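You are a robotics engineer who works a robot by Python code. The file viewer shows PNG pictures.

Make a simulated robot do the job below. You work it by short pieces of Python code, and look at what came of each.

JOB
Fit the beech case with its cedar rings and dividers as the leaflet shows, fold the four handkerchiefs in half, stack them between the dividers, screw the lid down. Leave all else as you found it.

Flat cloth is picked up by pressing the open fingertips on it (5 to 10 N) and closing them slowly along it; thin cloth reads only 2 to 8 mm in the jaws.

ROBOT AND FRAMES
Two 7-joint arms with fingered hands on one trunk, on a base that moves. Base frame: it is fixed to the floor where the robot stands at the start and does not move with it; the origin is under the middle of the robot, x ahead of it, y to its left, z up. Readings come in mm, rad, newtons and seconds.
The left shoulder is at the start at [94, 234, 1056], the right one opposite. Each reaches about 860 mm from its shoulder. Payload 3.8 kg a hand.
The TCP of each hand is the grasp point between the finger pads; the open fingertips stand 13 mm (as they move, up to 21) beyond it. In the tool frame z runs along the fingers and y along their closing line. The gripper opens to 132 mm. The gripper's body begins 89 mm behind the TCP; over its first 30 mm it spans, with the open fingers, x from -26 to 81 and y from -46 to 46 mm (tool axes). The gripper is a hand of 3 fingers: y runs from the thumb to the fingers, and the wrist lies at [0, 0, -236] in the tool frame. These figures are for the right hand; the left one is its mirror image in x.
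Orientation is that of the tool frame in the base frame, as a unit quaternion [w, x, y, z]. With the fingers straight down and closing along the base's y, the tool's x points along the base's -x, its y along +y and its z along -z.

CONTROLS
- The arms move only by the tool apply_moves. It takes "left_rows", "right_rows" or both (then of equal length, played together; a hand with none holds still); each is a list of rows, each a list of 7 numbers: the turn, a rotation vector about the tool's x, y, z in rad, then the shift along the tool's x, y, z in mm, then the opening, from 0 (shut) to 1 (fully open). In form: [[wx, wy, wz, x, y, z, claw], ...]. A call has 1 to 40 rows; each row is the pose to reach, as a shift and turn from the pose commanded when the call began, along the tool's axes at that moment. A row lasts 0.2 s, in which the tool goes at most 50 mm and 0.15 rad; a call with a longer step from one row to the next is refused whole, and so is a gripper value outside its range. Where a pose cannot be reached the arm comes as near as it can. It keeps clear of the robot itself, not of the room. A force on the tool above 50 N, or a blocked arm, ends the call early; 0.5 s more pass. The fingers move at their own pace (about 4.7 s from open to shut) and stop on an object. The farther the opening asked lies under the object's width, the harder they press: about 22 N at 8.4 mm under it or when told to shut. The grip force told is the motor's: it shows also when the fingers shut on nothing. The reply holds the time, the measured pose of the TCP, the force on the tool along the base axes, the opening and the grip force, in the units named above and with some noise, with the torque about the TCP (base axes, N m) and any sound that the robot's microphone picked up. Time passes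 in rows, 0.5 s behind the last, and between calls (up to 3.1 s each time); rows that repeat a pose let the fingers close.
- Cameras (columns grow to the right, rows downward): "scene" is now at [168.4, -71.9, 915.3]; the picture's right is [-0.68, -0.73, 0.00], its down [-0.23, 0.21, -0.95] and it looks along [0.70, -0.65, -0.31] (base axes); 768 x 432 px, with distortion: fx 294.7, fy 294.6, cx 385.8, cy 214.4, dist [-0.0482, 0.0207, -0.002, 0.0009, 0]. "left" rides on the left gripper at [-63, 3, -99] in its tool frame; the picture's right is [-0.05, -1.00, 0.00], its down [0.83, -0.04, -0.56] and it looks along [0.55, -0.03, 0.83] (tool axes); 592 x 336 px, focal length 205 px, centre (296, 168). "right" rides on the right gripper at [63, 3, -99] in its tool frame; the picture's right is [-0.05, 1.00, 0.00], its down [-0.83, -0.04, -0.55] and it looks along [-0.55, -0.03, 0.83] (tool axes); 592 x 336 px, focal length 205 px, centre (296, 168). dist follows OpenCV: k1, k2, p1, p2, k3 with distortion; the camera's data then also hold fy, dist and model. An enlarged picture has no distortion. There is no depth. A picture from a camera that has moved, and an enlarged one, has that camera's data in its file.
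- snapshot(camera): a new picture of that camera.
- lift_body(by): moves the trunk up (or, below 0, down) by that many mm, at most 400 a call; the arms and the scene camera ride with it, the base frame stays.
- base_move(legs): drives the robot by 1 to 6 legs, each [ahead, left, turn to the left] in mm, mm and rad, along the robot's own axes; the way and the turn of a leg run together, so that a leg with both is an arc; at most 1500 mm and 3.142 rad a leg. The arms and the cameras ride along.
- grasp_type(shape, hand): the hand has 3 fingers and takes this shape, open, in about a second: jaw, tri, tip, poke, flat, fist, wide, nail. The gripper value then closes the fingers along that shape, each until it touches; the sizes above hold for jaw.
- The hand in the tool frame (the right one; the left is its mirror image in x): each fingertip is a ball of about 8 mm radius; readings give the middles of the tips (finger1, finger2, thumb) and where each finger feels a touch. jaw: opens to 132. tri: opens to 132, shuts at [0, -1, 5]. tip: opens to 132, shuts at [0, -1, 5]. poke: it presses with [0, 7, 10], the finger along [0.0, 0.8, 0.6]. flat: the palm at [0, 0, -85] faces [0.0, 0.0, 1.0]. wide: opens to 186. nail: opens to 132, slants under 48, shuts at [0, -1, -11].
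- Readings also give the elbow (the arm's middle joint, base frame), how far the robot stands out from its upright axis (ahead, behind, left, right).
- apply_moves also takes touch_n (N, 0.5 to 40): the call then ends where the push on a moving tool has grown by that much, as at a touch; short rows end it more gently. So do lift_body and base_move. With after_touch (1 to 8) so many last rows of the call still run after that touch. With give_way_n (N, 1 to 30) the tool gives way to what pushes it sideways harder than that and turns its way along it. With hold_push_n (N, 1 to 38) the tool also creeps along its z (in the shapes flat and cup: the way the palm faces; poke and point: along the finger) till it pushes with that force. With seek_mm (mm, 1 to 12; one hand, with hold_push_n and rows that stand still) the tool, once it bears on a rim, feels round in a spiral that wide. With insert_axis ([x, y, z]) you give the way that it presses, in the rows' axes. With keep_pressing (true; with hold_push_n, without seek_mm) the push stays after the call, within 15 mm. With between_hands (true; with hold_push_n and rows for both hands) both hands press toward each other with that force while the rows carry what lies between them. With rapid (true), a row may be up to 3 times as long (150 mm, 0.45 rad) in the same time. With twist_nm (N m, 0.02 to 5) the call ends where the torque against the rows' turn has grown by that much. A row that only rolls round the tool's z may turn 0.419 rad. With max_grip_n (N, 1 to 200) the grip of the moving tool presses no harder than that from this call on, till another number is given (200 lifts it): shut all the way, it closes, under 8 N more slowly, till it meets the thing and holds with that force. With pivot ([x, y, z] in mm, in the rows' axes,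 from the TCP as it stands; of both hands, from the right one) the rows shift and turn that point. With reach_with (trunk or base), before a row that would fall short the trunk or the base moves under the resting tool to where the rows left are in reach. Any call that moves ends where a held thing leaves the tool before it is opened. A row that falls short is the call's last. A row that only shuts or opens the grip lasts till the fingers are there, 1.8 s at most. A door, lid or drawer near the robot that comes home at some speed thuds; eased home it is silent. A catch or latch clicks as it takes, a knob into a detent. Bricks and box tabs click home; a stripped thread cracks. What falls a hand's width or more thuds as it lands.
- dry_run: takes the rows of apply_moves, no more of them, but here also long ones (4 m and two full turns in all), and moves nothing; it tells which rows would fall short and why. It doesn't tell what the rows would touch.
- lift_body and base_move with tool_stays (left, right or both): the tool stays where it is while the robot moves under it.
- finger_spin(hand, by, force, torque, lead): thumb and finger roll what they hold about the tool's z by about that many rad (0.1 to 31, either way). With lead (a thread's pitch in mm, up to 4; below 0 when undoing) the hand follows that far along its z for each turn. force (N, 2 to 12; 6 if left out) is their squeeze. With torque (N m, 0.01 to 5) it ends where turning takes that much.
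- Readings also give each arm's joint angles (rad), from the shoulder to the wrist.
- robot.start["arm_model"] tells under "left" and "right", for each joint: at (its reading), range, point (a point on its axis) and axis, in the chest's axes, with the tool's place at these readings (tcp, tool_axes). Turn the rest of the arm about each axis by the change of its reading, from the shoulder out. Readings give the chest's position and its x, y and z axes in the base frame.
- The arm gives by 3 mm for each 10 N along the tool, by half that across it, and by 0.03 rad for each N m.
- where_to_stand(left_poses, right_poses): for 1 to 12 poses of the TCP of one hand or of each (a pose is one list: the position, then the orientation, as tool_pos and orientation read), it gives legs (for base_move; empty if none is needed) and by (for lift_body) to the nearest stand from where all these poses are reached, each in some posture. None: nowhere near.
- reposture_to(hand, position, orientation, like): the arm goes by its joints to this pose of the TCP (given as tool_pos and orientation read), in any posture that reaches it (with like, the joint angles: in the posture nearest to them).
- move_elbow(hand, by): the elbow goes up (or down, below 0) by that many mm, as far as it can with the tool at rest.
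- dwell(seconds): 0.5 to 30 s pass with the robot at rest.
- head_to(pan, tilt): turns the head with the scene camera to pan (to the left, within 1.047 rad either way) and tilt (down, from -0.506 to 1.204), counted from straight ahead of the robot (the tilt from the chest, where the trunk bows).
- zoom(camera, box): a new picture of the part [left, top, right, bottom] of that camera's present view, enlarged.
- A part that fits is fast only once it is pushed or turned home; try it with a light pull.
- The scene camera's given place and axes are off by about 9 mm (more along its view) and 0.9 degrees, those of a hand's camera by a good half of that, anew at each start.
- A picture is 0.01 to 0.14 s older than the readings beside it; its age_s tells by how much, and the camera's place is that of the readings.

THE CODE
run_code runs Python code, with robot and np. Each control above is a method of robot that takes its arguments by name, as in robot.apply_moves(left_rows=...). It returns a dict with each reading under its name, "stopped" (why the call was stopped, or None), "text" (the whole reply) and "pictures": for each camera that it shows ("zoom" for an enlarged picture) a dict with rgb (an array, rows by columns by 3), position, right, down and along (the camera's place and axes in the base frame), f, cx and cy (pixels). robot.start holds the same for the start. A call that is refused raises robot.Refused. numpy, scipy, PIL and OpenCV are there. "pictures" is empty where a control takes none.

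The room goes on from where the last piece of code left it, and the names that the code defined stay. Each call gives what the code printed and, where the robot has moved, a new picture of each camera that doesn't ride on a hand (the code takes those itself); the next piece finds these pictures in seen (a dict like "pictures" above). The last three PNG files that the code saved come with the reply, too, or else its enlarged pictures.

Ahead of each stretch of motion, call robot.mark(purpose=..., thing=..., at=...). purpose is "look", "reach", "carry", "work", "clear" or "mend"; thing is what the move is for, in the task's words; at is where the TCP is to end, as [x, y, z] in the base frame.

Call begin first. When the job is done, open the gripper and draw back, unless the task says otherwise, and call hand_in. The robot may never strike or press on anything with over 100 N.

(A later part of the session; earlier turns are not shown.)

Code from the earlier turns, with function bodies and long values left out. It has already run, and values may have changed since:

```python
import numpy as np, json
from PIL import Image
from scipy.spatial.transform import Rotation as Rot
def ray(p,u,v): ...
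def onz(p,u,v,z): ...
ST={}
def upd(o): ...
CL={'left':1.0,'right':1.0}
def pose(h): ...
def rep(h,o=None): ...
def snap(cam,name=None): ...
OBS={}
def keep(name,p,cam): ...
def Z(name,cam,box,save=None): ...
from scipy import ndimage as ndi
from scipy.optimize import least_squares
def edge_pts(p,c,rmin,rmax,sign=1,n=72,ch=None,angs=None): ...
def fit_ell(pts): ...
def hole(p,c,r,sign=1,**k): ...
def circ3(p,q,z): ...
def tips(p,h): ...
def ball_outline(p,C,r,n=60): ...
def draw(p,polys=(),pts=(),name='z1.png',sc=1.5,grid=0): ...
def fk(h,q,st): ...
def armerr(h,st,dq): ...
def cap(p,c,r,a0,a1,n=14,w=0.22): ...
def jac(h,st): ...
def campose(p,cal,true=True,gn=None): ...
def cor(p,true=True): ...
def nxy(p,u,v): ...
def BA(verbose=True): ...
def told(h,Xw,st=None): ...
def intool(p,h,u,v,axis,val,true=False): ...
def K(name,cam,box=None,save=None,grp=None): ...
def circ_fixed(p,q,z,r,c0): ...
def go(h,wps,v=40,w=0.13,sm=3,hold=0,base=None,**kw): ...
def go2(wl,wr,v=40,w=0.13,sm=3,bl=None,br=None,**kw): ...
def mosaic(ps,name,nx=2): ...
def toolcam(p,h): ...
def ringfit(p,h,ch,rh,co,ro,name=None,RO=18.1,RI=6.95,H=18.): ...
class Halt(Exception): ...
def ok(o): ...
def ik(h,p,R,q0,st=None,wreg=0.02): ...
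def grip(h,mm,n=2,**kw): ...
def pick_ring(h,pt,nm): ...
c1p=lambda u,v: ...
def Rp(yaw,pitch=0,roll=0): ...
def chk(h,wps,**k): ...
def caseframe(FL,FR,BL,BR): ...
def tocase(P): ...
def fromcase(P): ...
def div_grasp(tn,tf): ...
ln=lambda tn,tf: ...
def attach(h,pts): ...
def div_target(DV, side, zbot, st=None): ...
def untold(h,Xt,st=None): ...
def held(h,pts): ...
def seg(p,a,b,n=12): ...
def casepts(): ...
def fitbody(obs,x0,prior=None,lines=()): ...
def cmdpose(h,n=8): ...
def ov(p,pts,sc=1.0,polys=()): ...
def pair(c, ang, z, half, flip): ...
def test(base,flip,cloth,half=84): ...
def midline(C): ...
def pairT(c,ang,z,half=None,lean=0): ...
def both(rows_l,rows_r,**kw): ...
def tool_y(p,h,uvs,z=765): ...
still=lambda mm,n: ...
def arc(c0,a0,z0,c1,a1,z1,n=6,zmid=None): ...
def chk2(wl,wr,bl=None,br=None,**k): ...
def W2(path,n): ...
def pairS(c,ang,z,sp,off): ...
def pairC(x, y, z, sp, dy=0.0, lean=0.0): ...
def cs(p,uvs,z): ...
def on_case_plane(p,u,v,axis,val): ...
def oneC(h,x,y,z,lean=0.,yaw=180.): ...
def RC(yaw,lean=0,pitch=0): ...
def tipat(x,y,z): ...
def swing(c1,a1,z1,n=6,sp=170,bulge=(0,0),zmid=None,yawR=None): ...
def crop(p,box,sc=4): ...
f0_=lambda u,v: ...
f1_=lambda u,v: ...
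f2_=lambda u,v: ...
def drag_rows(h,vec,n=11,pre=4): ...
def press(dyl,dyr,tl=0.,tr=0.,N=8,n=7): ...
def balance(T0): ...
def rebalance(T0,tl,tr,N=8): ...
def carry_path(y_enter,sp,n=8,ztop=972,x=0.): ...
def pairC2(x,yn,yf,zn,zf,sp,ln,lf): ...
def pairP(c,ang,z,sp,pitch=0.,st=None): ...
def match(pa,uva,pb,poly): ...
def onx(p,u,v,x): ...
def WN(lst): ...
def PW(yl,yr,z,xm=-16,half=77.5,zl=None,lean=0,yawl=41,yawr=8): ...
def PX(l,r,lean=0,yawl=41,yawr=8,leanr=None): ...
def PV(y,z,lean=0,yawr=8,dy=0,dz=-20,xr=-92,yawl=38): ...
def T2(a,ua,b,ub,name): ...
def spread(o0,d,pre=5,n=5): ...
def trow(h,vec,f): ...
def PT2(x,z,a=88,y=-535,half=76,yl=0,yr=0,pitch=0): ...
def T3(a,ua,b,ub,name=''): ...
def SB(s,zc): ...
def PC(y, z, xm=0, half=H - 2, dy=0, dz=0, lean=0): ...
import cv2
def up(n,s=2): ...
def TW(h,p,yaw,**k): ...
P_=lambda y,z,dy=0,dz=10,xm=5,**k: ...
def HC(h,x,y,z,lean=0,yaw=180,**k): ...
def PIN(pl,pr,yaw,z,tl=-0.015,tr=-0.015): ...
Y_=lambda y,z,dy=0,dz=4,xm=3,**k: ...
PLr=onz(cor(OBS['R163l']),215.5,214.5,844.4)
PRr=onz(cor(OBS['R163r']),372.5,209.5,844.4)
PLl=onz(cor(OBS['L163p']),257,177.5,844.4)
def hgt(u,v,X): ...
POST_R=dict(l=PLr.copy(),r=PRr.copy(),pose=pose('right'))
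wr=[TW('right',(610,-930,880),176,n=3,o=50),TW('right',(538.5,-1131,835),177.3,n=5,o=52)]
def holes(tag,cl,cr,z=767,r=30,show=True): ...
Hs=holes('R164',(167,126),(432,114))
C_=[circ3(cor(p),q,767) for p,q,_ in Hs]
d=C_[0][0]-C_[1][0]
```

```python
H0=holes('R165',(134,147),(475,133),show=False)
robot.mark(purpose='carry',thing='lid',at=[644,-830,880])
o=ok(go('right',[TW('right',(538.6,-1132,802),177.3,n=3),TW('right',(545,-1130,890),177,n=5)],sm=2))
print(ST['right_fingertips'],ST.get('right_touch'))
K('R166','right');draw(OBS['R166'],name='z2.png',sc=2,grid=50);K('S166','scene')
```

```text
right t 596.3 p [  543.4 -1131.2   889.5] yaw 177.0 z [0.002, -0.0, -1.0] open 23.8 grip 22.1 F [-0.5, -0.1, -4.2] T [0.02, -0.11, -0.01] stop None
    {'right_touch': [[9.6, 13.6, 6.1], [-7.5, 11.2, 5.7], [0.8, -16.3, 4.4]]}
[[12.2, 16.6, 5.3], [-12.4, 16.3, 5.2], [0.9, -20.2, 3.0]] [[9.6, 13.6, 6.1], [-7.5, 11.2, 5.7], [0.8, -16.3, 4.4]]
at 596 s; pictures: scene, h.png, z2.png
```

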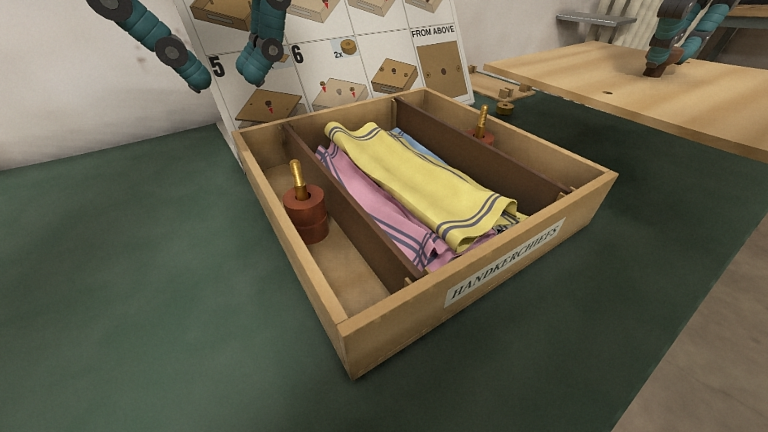

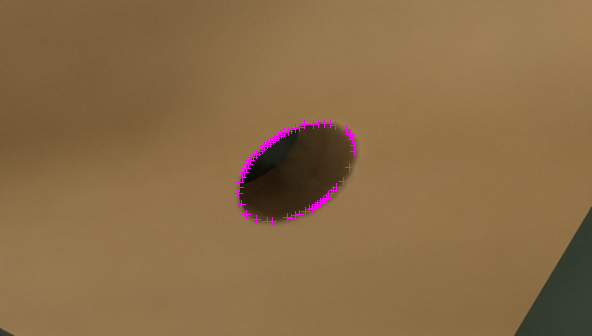

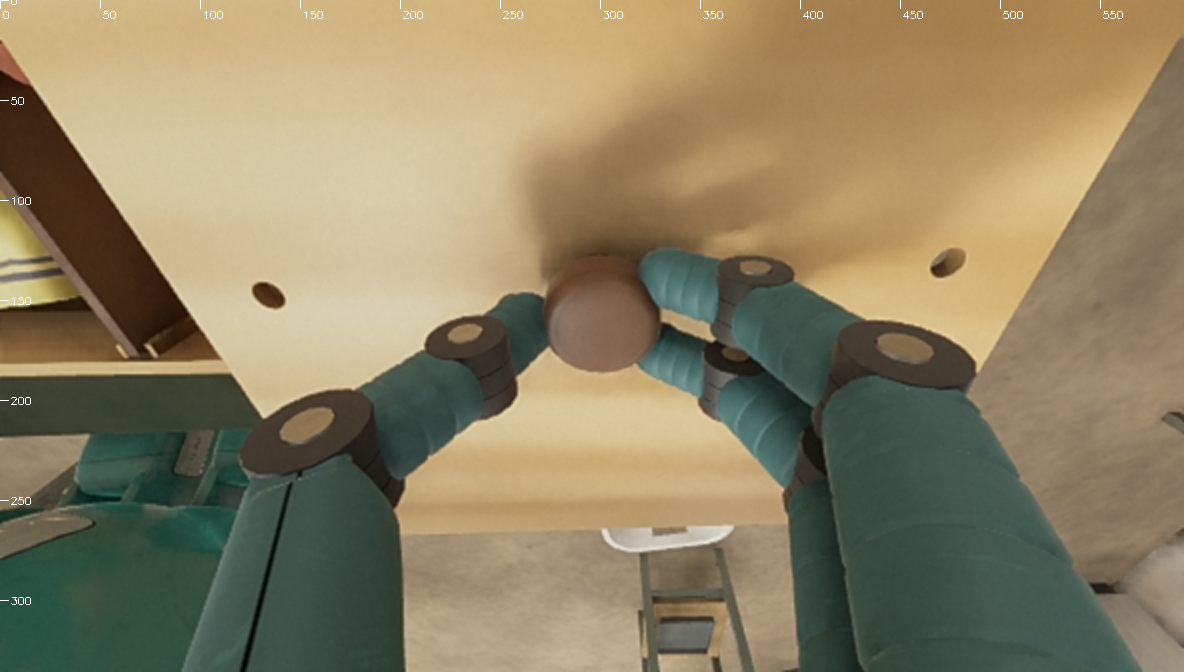

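```python
def line_pts(p,a,b,wd=4,n=14):
    g=ndi.gaussian_filter(p['rgb'].astype(float),(.7,.7,0));a=np.array(a,float);b=np.array(b,float);d=(b-a)/np.linalg.norm(b-a);nn=np.array([-d[1],d[0]]);out=[]
    for t in np.linspace(0,1,n):
        c=a+(b-a)*t;s=np.arange(-wd,wd,.1);xs=c[0]-.5+s*nn[0];ys=c[1]-.5+s*nn[1]
        v=np.array([ndi.map_coordinates(g[...,k],[ys,xs],order=3,mode='nearest') for k in range(3)]);gr=np.linalg.norm(np.gradient(v,axis=1),axis=0);i=np.argmax(gr);out.append((xs[i]+.5,ys[i]+.5))
    return np.array(out)
def lid_obs(p,Hs):
    return dict(p=p,H=Hs,eL=line_pts(p,(12,38),(125,200)),eR=line_pts(p,(586,27),(492,180)),eN=line_pts(p,(205,266.5),(388,263.5),wd=5))
O0=lid_obs(OBS['R165'],H0)
# lid model from the table picture
c0=[circ3(cor(p),q,767) for p,q,_ in H0];mid=(c0[0][0]+c0[1][0])/2;dy=(c0[0][0]-c0[1][0]);HD=np.linalg.norm(dy)/2;dy/=2*HD;dx=np.array([dy[1],-dy[0]]);print(c0,HD)
LM={}
for k in('eL','eR','eN'):
    P=np.array([onz(cor(O0['p']),u,v,767)[:2]-mid for u,v in O0[k]]);Q=np.c_[P@dx,P@dy]
    LM[k]=np.polyfit(Q[:,0],Q[:,1],1) if k!='eN' else np.polyfit(Q[:,1],Q[:,0],1);print(k,LM[k])
HR=[c0[0][1],c0[1][1]]
def lidfit(O,x0):
    def frame(x): return x[:3],Rot.from_rotvec([x[3],x[4],0]).as_matrix()@Rot.from_euler('z',x[5]).as_matrix()
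    def loc(x,p,pts,off=0):
        c,R=frame(x);out=[]
        for u,v in pts:
            o,d=ray(p,u+off,v+off);P=o+d*((c-o)@R[:,2])/(d@R[:,2]);out.append(R.T@(P-c))
        return np.array(out)
    cp=cor(O['p']);ch=[cor(h[0]) for h in O['H']]
    def res(x):
        r=[]
        for i,s in enumerate((1,-1)):
            Q=loc(x,ch[i],O['H'][i][1],.5);r.append((np.hypot(Q[:,0],Q[:,1]-s*HD)-HR[i])*0.7)
        for k in('eL','eR'): Q=loc(x,cp,O[k]);r.append(Q[:,1]-np.polyval(LM[k],Q[:,0]))
        Q=loc(x,cp,O['eN']);r.append((Q[:,0]-np.polyval(LM['eN'],Q[:,1]))*.4)
        return np.concatenate(r)
    s=least_squares(res,x0,loss='soft_l1',f_scale=.2,x_scale=[1,1,1,.01,.01,.01]);c,R=frame(s.x)
    print('lid centre',c,'tilt deg',np.degrees(s.x[3:5]),'yaw',np.degrees(s.x[5]),'rms',np.sqrt(np.mean(s.fun**2)));return c,R
H1=holes('R166',(134,147),(474,131),show=False);O1=lid_obs(OBS['R166'],H1)
cL,RL=lidfit(O1,[545,-1130,864,0,0,np.radians(-3)])
```

```text
[(array([  543.54, -1023.5 ]), np.float64(5.183135359413325)), (array([  533.17, -1240.87]), np.float64(4.991219678348485))] 108.81088001158714
eL [ -0.01 139.83]
eR [   0.01 -138.08]
eN [   0.   -142.28]
lid centre [  546.37 -1132.82   864.09] tilt deg [ 0.33 -1.11] yaw -3.0742972470526775 rms 0.24302660861159803
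at 596 s; pictures: h.png
```

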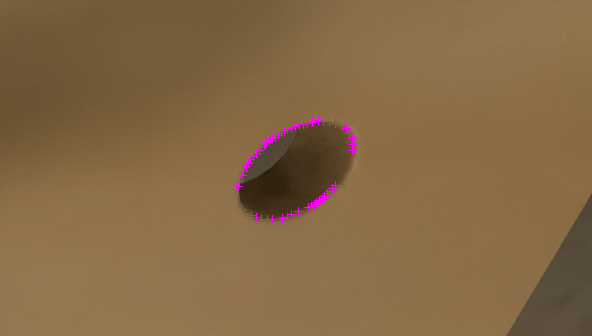

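```python
PM=(POST_R['l']+POST_R['r'])/2;dd=POST_R['l']-POST_R['r'];PYAW=np.arctan2(dd[1],dd[0])-np.pi/2
def lid_to(cL,RL,c1,yaw=PYAW):
    p,R=pose('right');pt=untold('right',p);dR=Rot.from_euler('z',yaw).as_matrix()@RL.T
    return dict(p=told('right',np.array(c1)+dR@(pt-cL)),R=dR@R)
w1=lid_to(cL,RL,[600,-990,868],np.radians(-4));w2=lid_to(cL,RL,[PM[0],PM[1],864]);w3=lid_to(cL,RL,[PM[0],PM[1],857])
wr=[dict(w1,v=32),dict(w2,v=30),dict(w3,n=1)]
chk('right',wr);o=ok(go('right',wr,sm=4))
K('R167','right');K('L167','left');K('S167','scene');H1=holes('R167',(134,147),(474,131),show=False);O1=lid_obs(OBS['R167'],H1)
cL,RL=lidfit(O1,[643,-831,857,0,0,PYAW]);print('target',PM,np.degrees(PYAW))
K('L167p','left',[225,15,305,75],grp='L167');mosaic([OBS['R167'],OBS['L167'],OBS['R167l'],OBS['R167r'],OBS['L167p']],'z1.png')
```

```text
right t 599.6 p [ 640.9 -828.5  881. ] yaw 175.5 z [-0.014, -0.005, -1.0] open 23.4 grip 22.1 F [-0.2, -0.1, -4.1] T [0.03, -0.04, 0.0] stop None
    {'right_touch': [[8.8, 13.2, 6.8], [-7.7, 11.7, 5.2], [1.2, -16.2, 4.0]]}
lid centre [ 642.91 -829.8   856.28] tilt deg [ 0.23 -0.18] yaw -4.571080413089611 rms 0.19060795970977354
target [ 643.06 -831.52  844.4 ] -4.7640202005832855
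at 600 s; pictures: scene, h.png, z1.png
```

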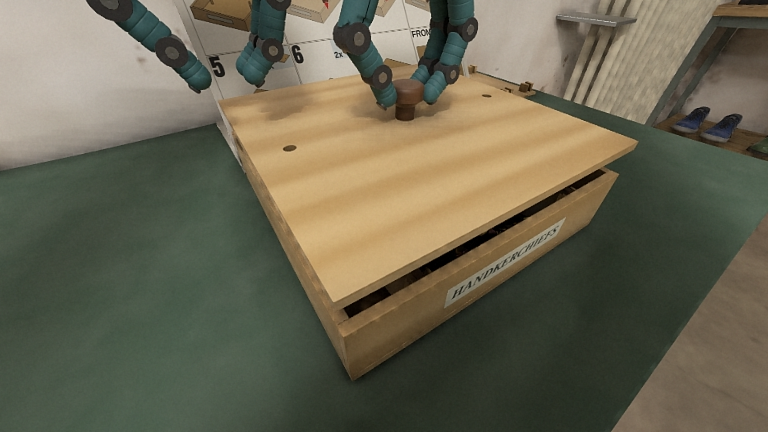

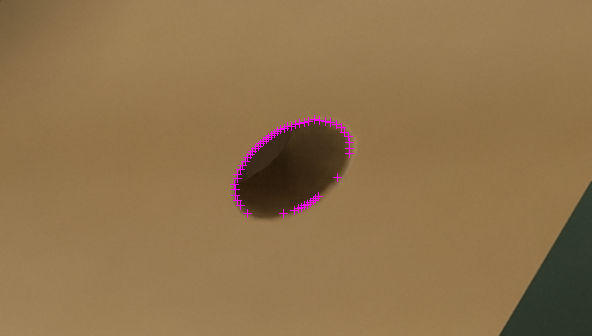

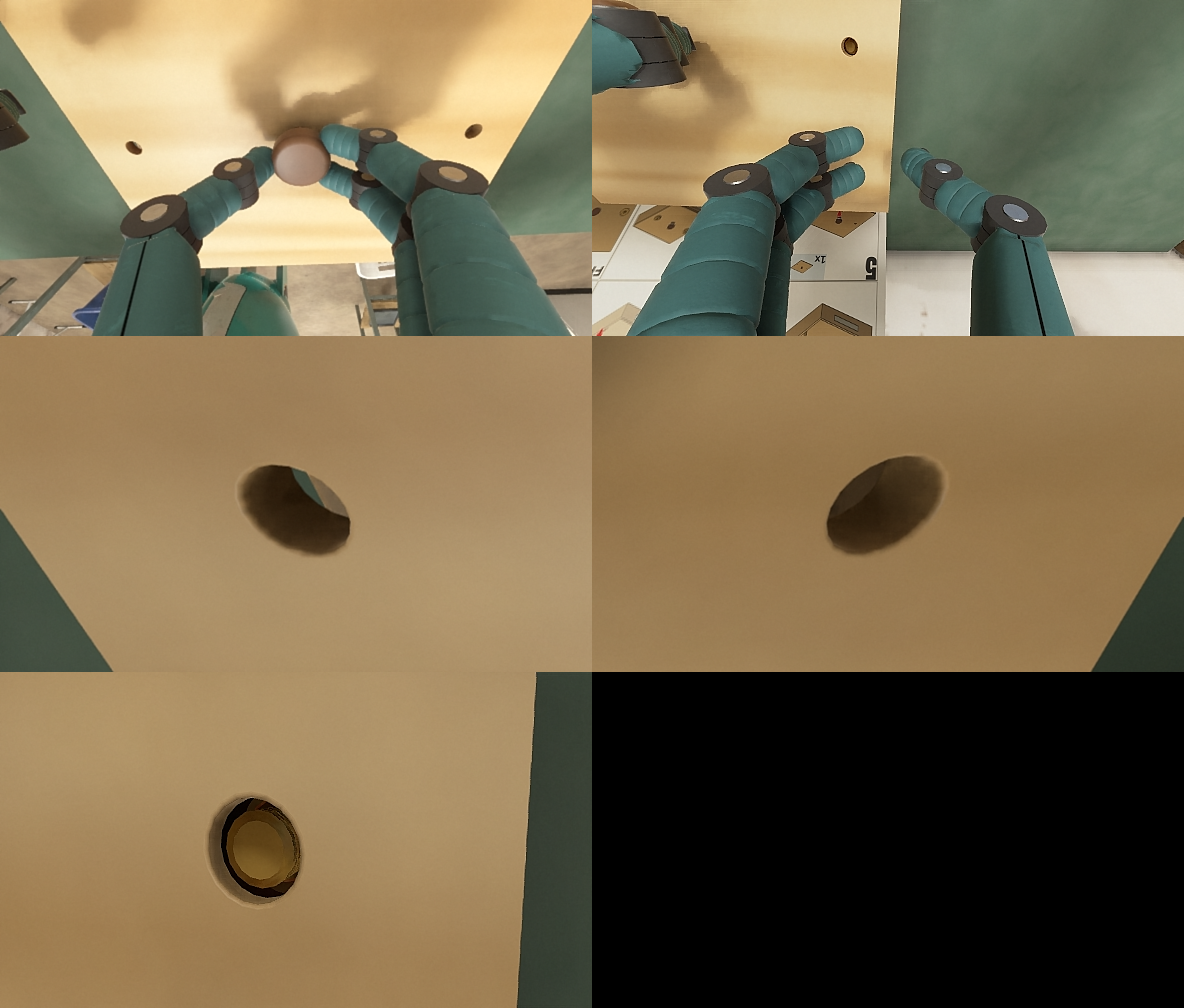

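```python
p=OBS['L167p'];cc,ab,q=hole(p,(255,178),50,sign=1);draw(p,pts=[tuple(x+.5) for x in q],name='z1.png',sc=2)
c,r=circ3(cor(p),q,856.7);print(c,r,'post',PLl,'post now',onz(cor(p),258.5,178.5,844.4))
print('right cam: left hole',cL+RL@[0,HD,0],POST_R['l'],' right hole',cL+RL@[0,-HD,0],POST_R['r'])
```

```text
[ 651.87 -715.95] 4.388470788586649 post [ 652.44 -718.08  844.4 ] post now [ 652.5  -718.17  844.4 ]
right cam: left hole [ 651.58 -721.34  856.74] [ 652.11 -722.86  844.4 ]  right hole [ 634.23 -938.27  855.81] [ 634.   -940.18  844.4 ]
at 600 s; pictures: z1.png
```

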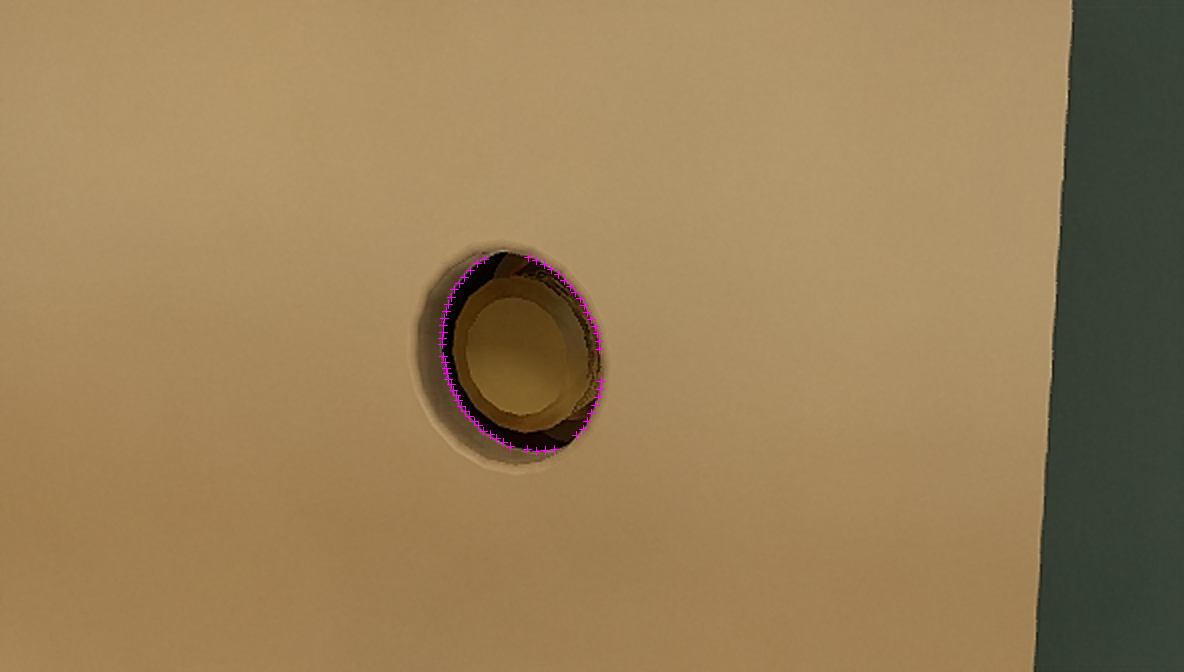

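```python
robot.mark(purpose='carry',thing='lid',at=[641,-830,854])
wa=lid_to(cL,RL,[PM[0],PM[1],855]);wb=lid_to(cL,RL,[PM[0],PM[1],843])
o=go('right',[dict(wa,n=2),dict(wb,n=4)],sm=1,touch_n=2.5)
K('R168','right');K('L168','left');K('S168','scene');K('L168p','left',[225,15,305,75],grp='L168');K('R168l','right',[98,121,170,173],grp='R168');K('R168r','right',[438,105,510,157],grp='R168')
mosaic([OBS['R168'],OBS['L168p'],OBS['R168l'],OBS['R168r']],'z1.png')
```

```text
right t 601.2 p [ 640.8 -831.   876.5] yaw 175.1 z [-0.02, -0.011, -1.0] open 23.4 grip 21.8 F [-0.2, 0.1, -4.4] T [0.03, -0.07, 0.0] stop stopped in row 6 (right hand): the force on the tool changed by as much as was asked; the commanded pose now lies on the row's line, as far along as the tool got
    {'right_touch': [[9.2, 12.7, 6.4], [-8.2, 12.0, 6.5], [0.2, -16.4, 3.8]], 'stopped in row 6 (right hand)': "the force on the tool changed by as much as was asked; the commanded pose now lies on the row's line, as far along as the tool got"}
at 601 s; pictures: scene, z1.png
```

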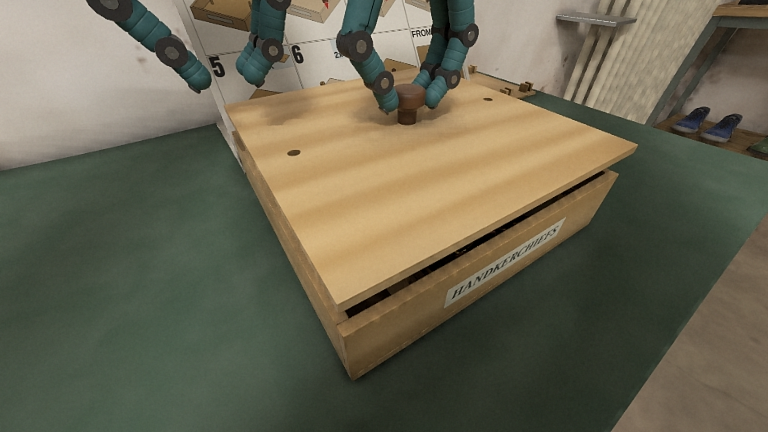

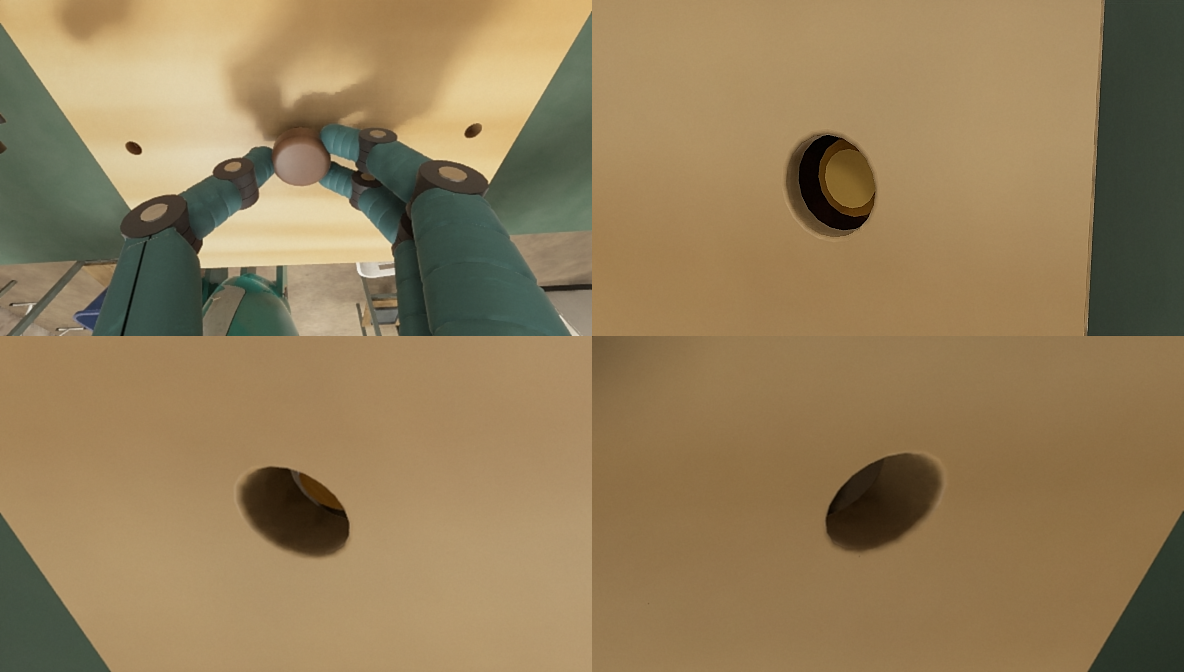

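```python
H1=holes('R168',(134,147),(474,131),show=False);O1=lid_obs(OBS['R168'],H1)
cL,RL=lidfit(O1,[643,-831,852,0,0,PYAW])
hl=cL+RL@[0,HD,0];hr=cL+RL@[0,-HD,0]
print('right cam: left hole',hl,hl-POST_R['l'],' right hole',hr,hr-POST_R['r'])
p=OBS['L168p'];im=cv2.resize(p['rgb'][110:260,170:320],None,fx=4,fy=4,interpolation=cv2.INTER_CUBIC);Image.fromarray(im).save('z1.png')
print('left cam hole',onz(cor(p),239.5,186.5,hl[2]),'post',PLl)
```

```text
lid centre [ 642.97 -832.31  851.76] tilt deg [-0.04  0.06] yaw -4.975035558408065 rms 0.15269774240335407
right cam: left hole [ 652.4  -723.91  851.66] [ 0.29 -1.05  7.26]  right hole [ 633.53 -940.71  851.85] [-0.47 -0.53  7.45]
left cam hole [ 652.75 -719.32  851.66] post [ 652.44 -718.08  844.4 ]
at 601 s; pictures: h.png, z1.png
```

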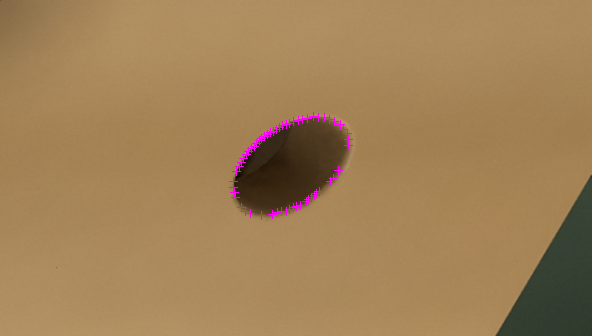

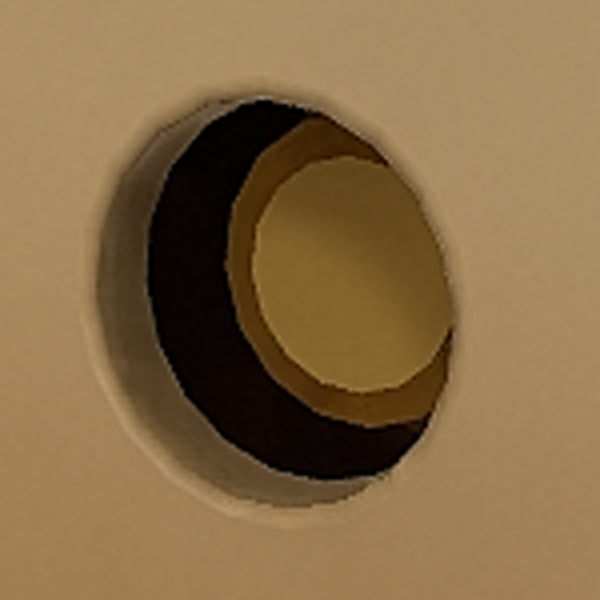

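```python
def lid_delta(dp,dyaw=0,n=2,**kw):
    p,R=pose('right');dR=Rot.from_euler('z',dyaw,degrees=True).as_matrix()
    return go('right',[dict(p=p+np.array(dp),R=dR@R,n=n)],sm=0,**kw)
def lid_look(tag,z):
    global cL,RL
    K('R'+tag,'right');H1=holes('R'+tag,(134,147),(474,131),show=False);O1=lid_obs(OBS['R'+tag],H1);cL,RL=lidfit(O1,[643,-831,z,0,0,PYAW])
    print('holes-posts',cL+RL@[0,HD,0]-POST_R['l'],cL+RL@[0,-HD,0]-POST_R['r']);K('L%sp'%tag,'left',[225,15,305,75],grp='L'+tag)
    mosaic([OBS['R'+tag],OBS['L%sp'%tag],OBS['R%sl'%tag],OBS['R%sr'%tag]],'z1.png')
o=lid_delta([0.05,0.9,0.3],0.2,n=1)
lid_look('169',852)
```

```text
right t 601.9 p [ 640.7 -829.2  877. ] yaw 175.5 z [-0.021, -0.013, -1.0] open 23.4 grip 21.9 F [-0.4, 0.0, -4.0] T [0.0, -0.07, -0.01] stop None
    {'right_touch': [[8.8, 13.5, 5.0], [-7.3, 11.6, 6.5], [1.2, -15.2, 4.1]]}
lid centre [ 642.94 -830.51  852.26] tilt deg [-0.2   0.12] yaw -4.553881322422341 rms 0.1280851445845852
holes-posts [-0.53  0.81  7.46] [0.3  1.2  8.25]
at 602 s; pictures: scene, h.png, z1.png
```

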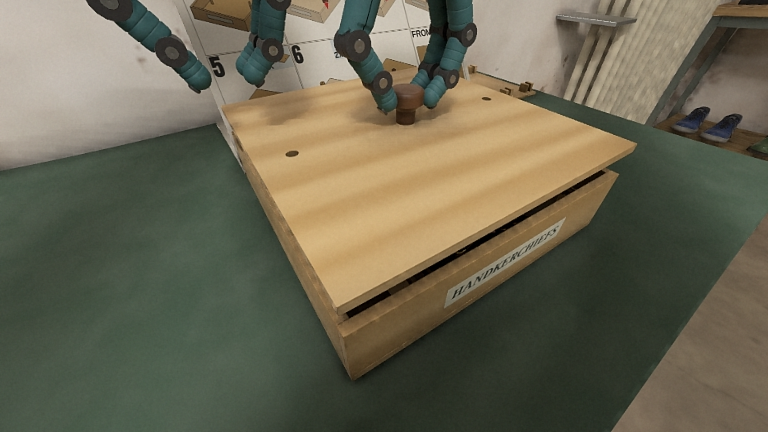

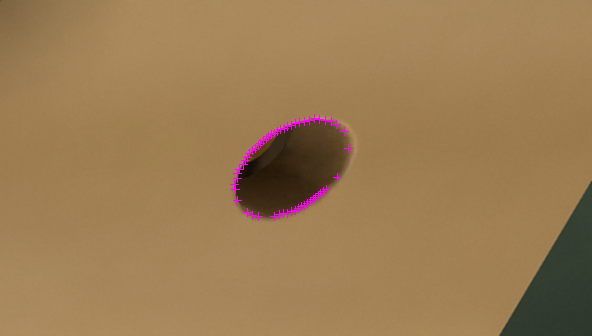

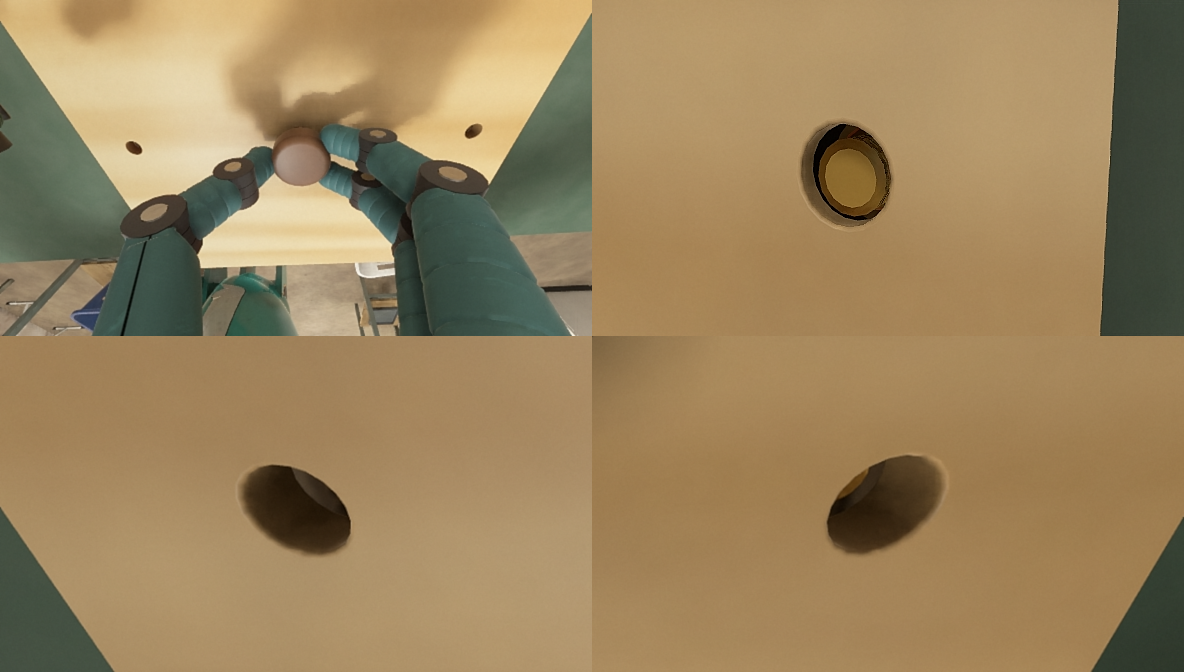

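```python
p,R=pose('right')
wr=[dict(p=p+np.array([0,-0.25,-1.5]),R=R,n=1),dict(p=p+np.array([0,-0.25,-10]),R=R,n=4)]
o=go('right',wr,sm=0,touch_n=3)
K('R170','right');K('L170p','left',[225,15,305,75],grp='L170');K('R170l','right',[98,121,170,173],grp='R170');K('R170r','right',[438,105,510,157],grp='R170')
mosaic([OBS['R170'],OBS['L170p'],OBS['R170l'],OBS['R170r']],'z1.png')
```

```text
right t 603.3 p [ 641.4 -829.8  866.7] yaw 175.5 z [-0.021, -0.013, -1.0] open 23.4 grip 22.1 F [-0.4, 0.0, -3.9] T [0.0, -0.07, 0.0] stop None
    {'right_touch': [[8.6, 13.9, 5.8], [-7.7, 12.3, 6.6], [0.7, -16.1, 4.8]]}
at 603 s; pictures: scene, z1.png
```

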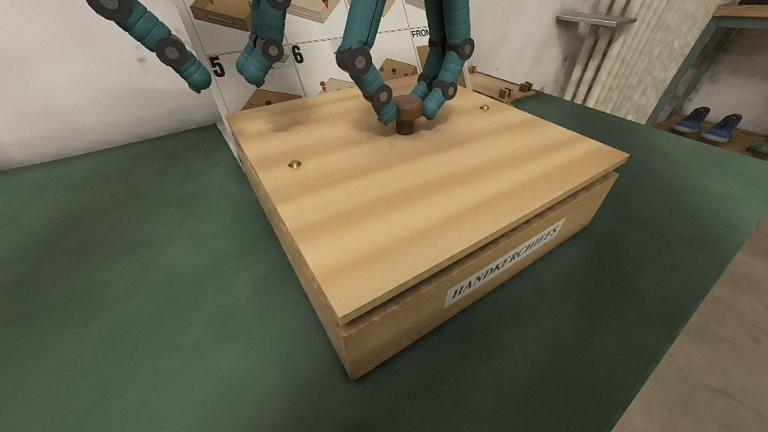

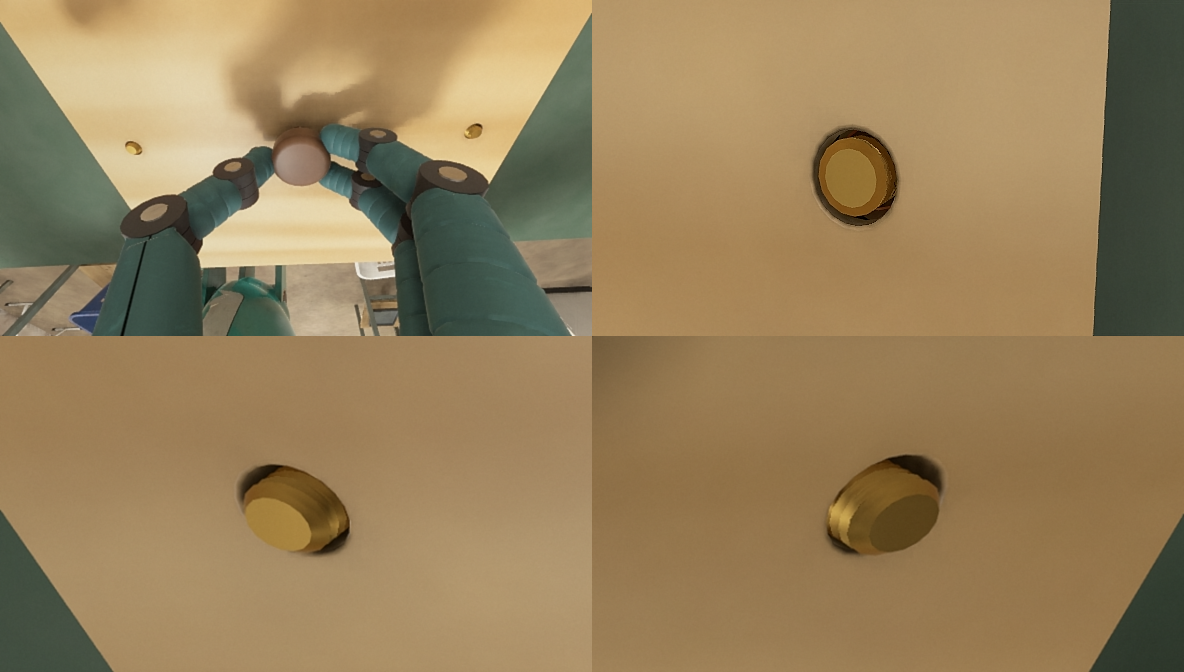

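```python
p,R=pose('right')
o=go('right',[dict(p=p+np.array([0,0,-15]),R=R,n=5)],sm=0,touch_n=4.5)
print(untold('right',pose('right')[0]))
K('S171','scene',[300,130,640,390],save='z1.png');K('R171','right')
```

```text
right t 605.1 p [ 641.  -829.3  855.1] yaw 175.5 z [-0.021, -0.013, -1.0] open 23.4 grip 22.5 F [-0.2, 0.2, -3.2] T [-0.02, -0.07, 0.0] stop stopped in row 5 (right hand): the force on the tool changed by as much as was asked; the commanded pose now lies on the row's line, as far along as the tool got
    {'right_touch': [[9.5, 13.0, 5.8], [-8.5, 11.7, 5.7], [1.1, -16.3, 3.6]], 'stopped in row 5 (right hand)': "the force on the tool changed by as much as was asked; the commanded pose now lies on the row's line, as far along as the tool got"}
[ 642.69 -828.49  856.6 ]
at 605 s; pictures: scene, z1.png
```

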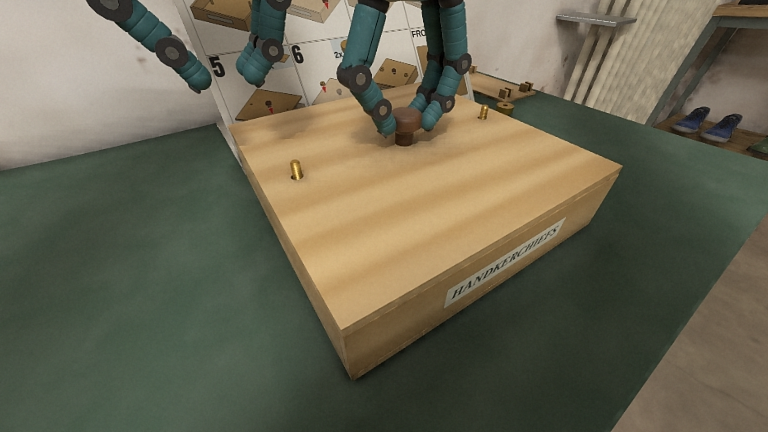

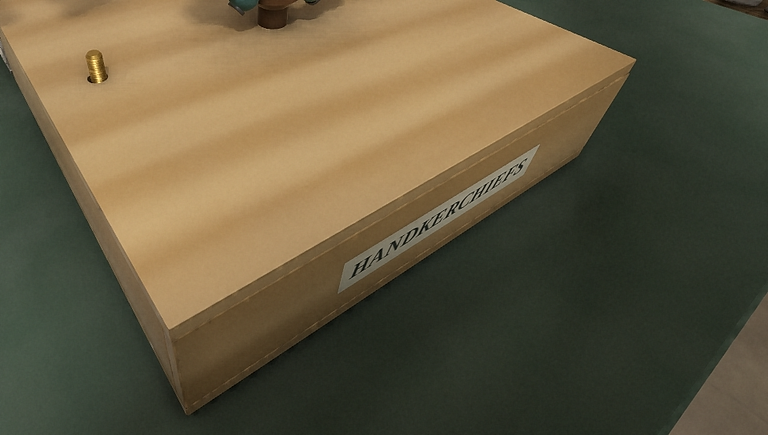

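```python
robot.mark(purpose='clear',thing='lid',at=[641,-830,900])
p,R=pose('right')
o=ok(go('right',[dict(p=p+[0,0,-0.5],R=R,n=4,o=46)],sm=0))
robot.mark(purpose='reach',thing='nut',at=[731,-1049,850])
wl=[TW('left',(680,-640,915),165,n=4,o=30),TW('left',(620,-520,920),140,n=6,o=40)]
wr=[TW('right',(645,-832,890),175.5,n=2,o=46),TW('right',(715,-1010,890),176,n=5,o=70),TW('right',(728,-1055,872),176,n=3,o=90)]
chk2(wl,wr);o=ok(go2(wl,wr,sm=3))
o=upd(robot.grasp_type(shape='tip',hand='right'));CL['right']=1.0;rep('right',o);print(ST['right_fingertips'])
K('R172','right');draw(OBS['R172'],name='z2.png',sc=2,grid=50);K('S172','scene',[170,0,490,150],save='z3.png')
```

```text
right t 607.0 p [ 641.2 -829.4  854.2] yaw 175.5 z [-0.021, -0.013, -1.0] open 46.2 grip 0.1 F [-0.4, 0.1, -0.2] T [-0.02, -0.08, 0.01] stop None
left t 610.1 p [ 621.1 -517.6  920.6] yaw 140.1 z [-0.002, 0.001, -1.0] open 38.1 grip 0.2 F [0.2, -0.6, -0.3] T [0.05, 0.04, 0.01] stop None
right t 610.1 p [  725.5 -1056.    870.7] yaw 176.0 z [-0.002, 0.002, -1.0] open 87.5 grip 0.0 F [-0.5, 0.0, 0.0] T [0.0, -0.1, -0.01] stop None
right t 611.0 p [  725.5 -1056.    870.5] yaw 176.0 z [-0.002, 0.0, -1.0] open 130.2 grip 0.1 F [-0.5, 0.2, -0.2] T [-0.03, -0.08, -0.01] stop None
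[[12.1, 72.4, 5.6], [-11.3, 74.1, 4.8], [0.4, -74.4, 3.6]]
at 611 s; pictures: scene, z2.png, z3.png
```

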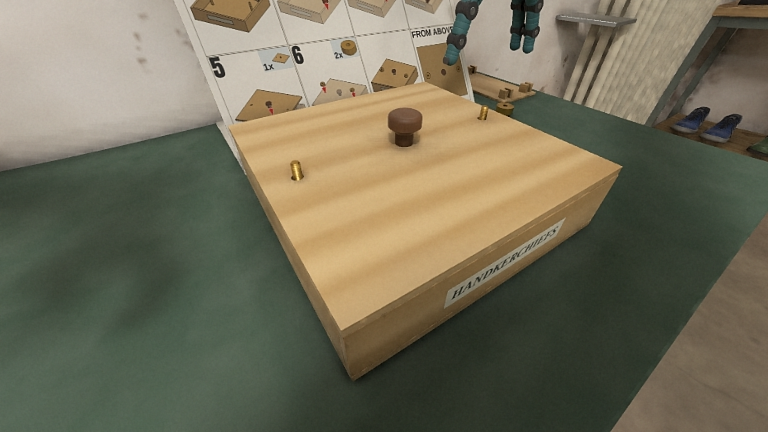

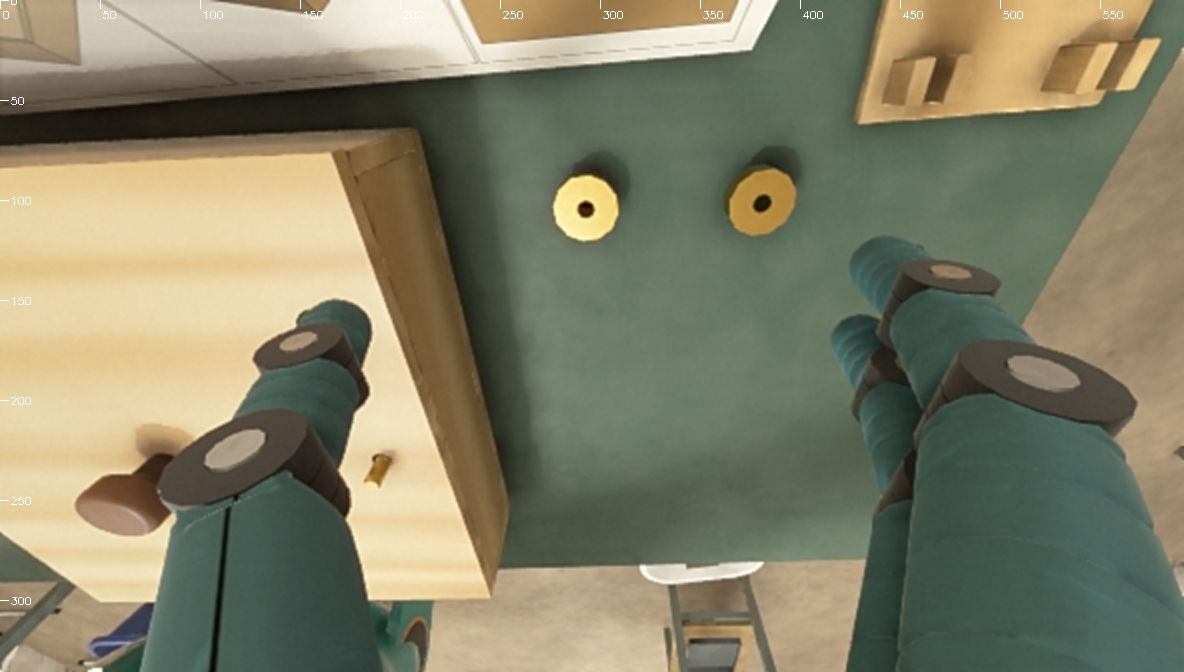

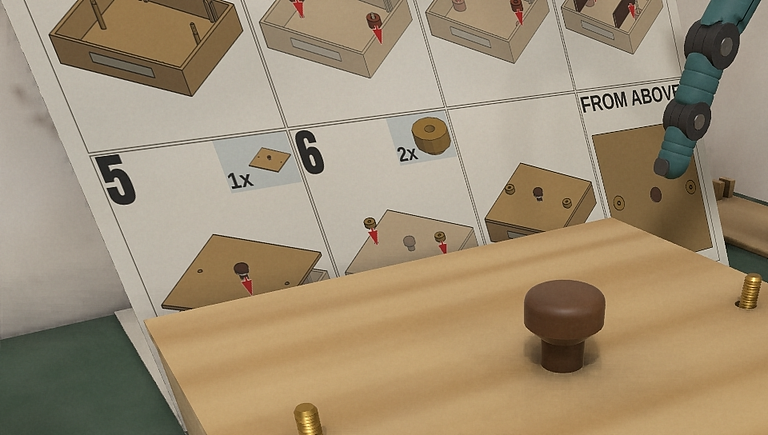

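```python
def nutfit(tag,c,z,half=30,show='z1.png'):
    p=K(tag,'right',[c[0]-half*1.4,c[1]-half,c[0]+half*1.4,c[1]+half],grp=tag[:4])
    g=ndi.gaussian_filter(p['rgb'][...,0].astype(float),2);h,w=g.shape
    sub=g[h//2-45:h//2+45,w//2-45:w//2+45];thr=(np.percentile(sub,90)+np.percentile(sub,2))/2
    lab,n=ndi.label(sub<thr);k=1+np.argmax(ndi.sum(np.ones_like(sub),lab,range(1,n+1)));cy,cx=ndi.center_of_mass(lab==k);rr=np.sqrt((lab==k).sum()/np.pi)
    cc,ab,q=hole(p,(cx+w//2-45,cy+h//2-45),rr);draw(p,pts=[tuple(x+.5) for x in q],name=show,sc=1.5)
    c3,r=circ3(cor(p),q,z);print(tag,c3,r);return p,q,c3
_,_,N1=nutfit('R172a',(293,104),774.6);_,_,N2=nutfit('R172b',(381,101),774.6,show='z2.png')
print(untold('right',pose('right')[0]))
```

```text
R172a [  730.4 -1051.2] 4.258659836521469
R172b [  723.26 -1131.83] 4.278969459275114
[  727.31 -1055.06   872.16]
at 611 s; pictures: z1.png, z2.png
```

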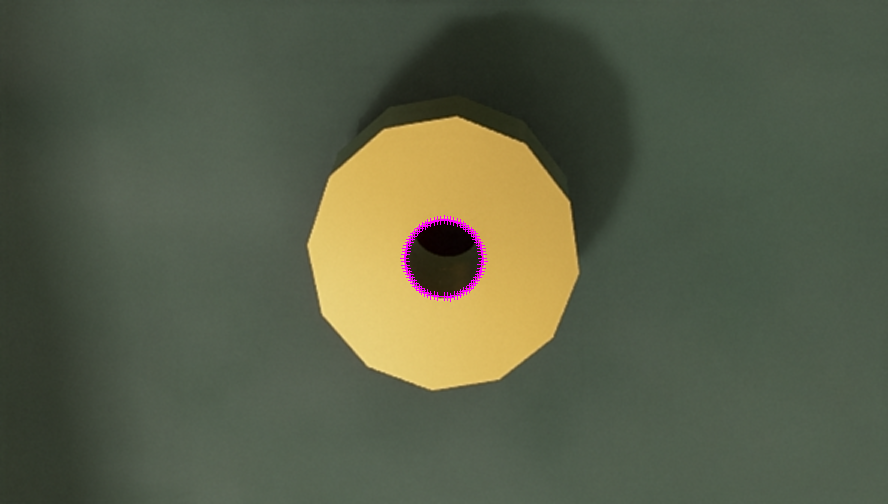

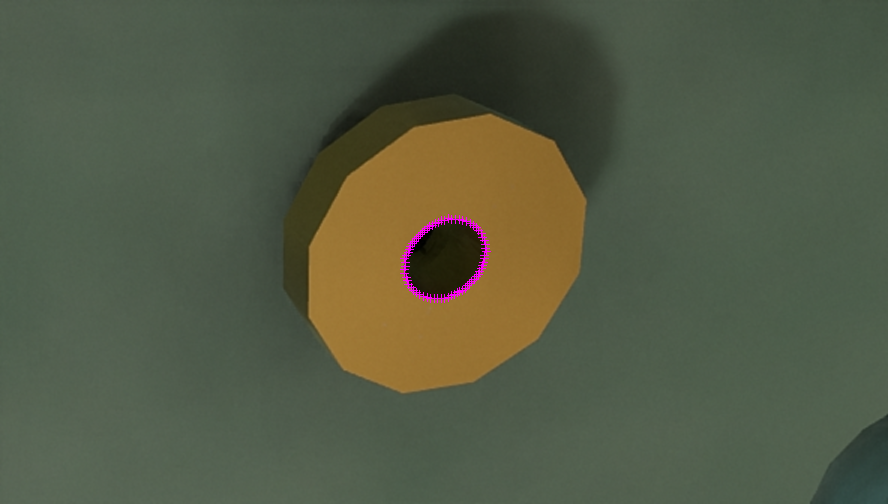

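```python
a=onz(cor(OBS['R172a']),308/1.5,245/1.5,774.6);b=onz(cor(OBS['R172a']),578/1.5,272/1.5,774.6);vd=np.degrees(np.arctan2(*(b-a)[1::-1]))%30;print(vd,np.linalg.norm(a-b))
# closing line direction is yaw+90; flats lie 15 deg from the corners
cands=[(vd+15+30*k-90) for k in range(0,14)];YN1=min(cands,key=lambda y:abs(y-176));print(YN1)
robot.mark(purpose='reach',thing='nut',at=[730.4,-1051.2,774])
wr=[TW('right',(729,-1058,850),178,n=8,o=80),TW('right',(730.4,-1053,800),YN1,n=5,o=50),TW('right',(730.4,-1051.2,784),YN1,n=2,o=42)]
chk('right',wr);o=ok(go('right',wr,sm=2))
K('R173','right');draw(OBS['R173'],name='z2.png',sc=2,grid=50);print(ST['right_fingertips'])
_,_,N1b=nutfit('R173a',(298,152),774.6);print(untold('right',pose('right')[0]))
```

```text
17.328760192963287 29.95531814037599
182.32876019296327
right t 615.0 p [  728.  -1052.4   781.8] yaw -177.8 z [-0.002, -0.002, -1.0] open 41.6 grip 0.1 F [-0.4, -0.3, -0.1] T [0.05, -0.07, 0.01] stop None
[[11.5, 29.3, 5.0], [-11.9, 28.9, 5.4], [0.0, -29.8, 3.9]]
R173a [  730.83 -1051.12] 4.303920163490065
[  730.18 -1051.34   783.4 ]
at 615 s; pictures: scene, z2.png, z1.png
```

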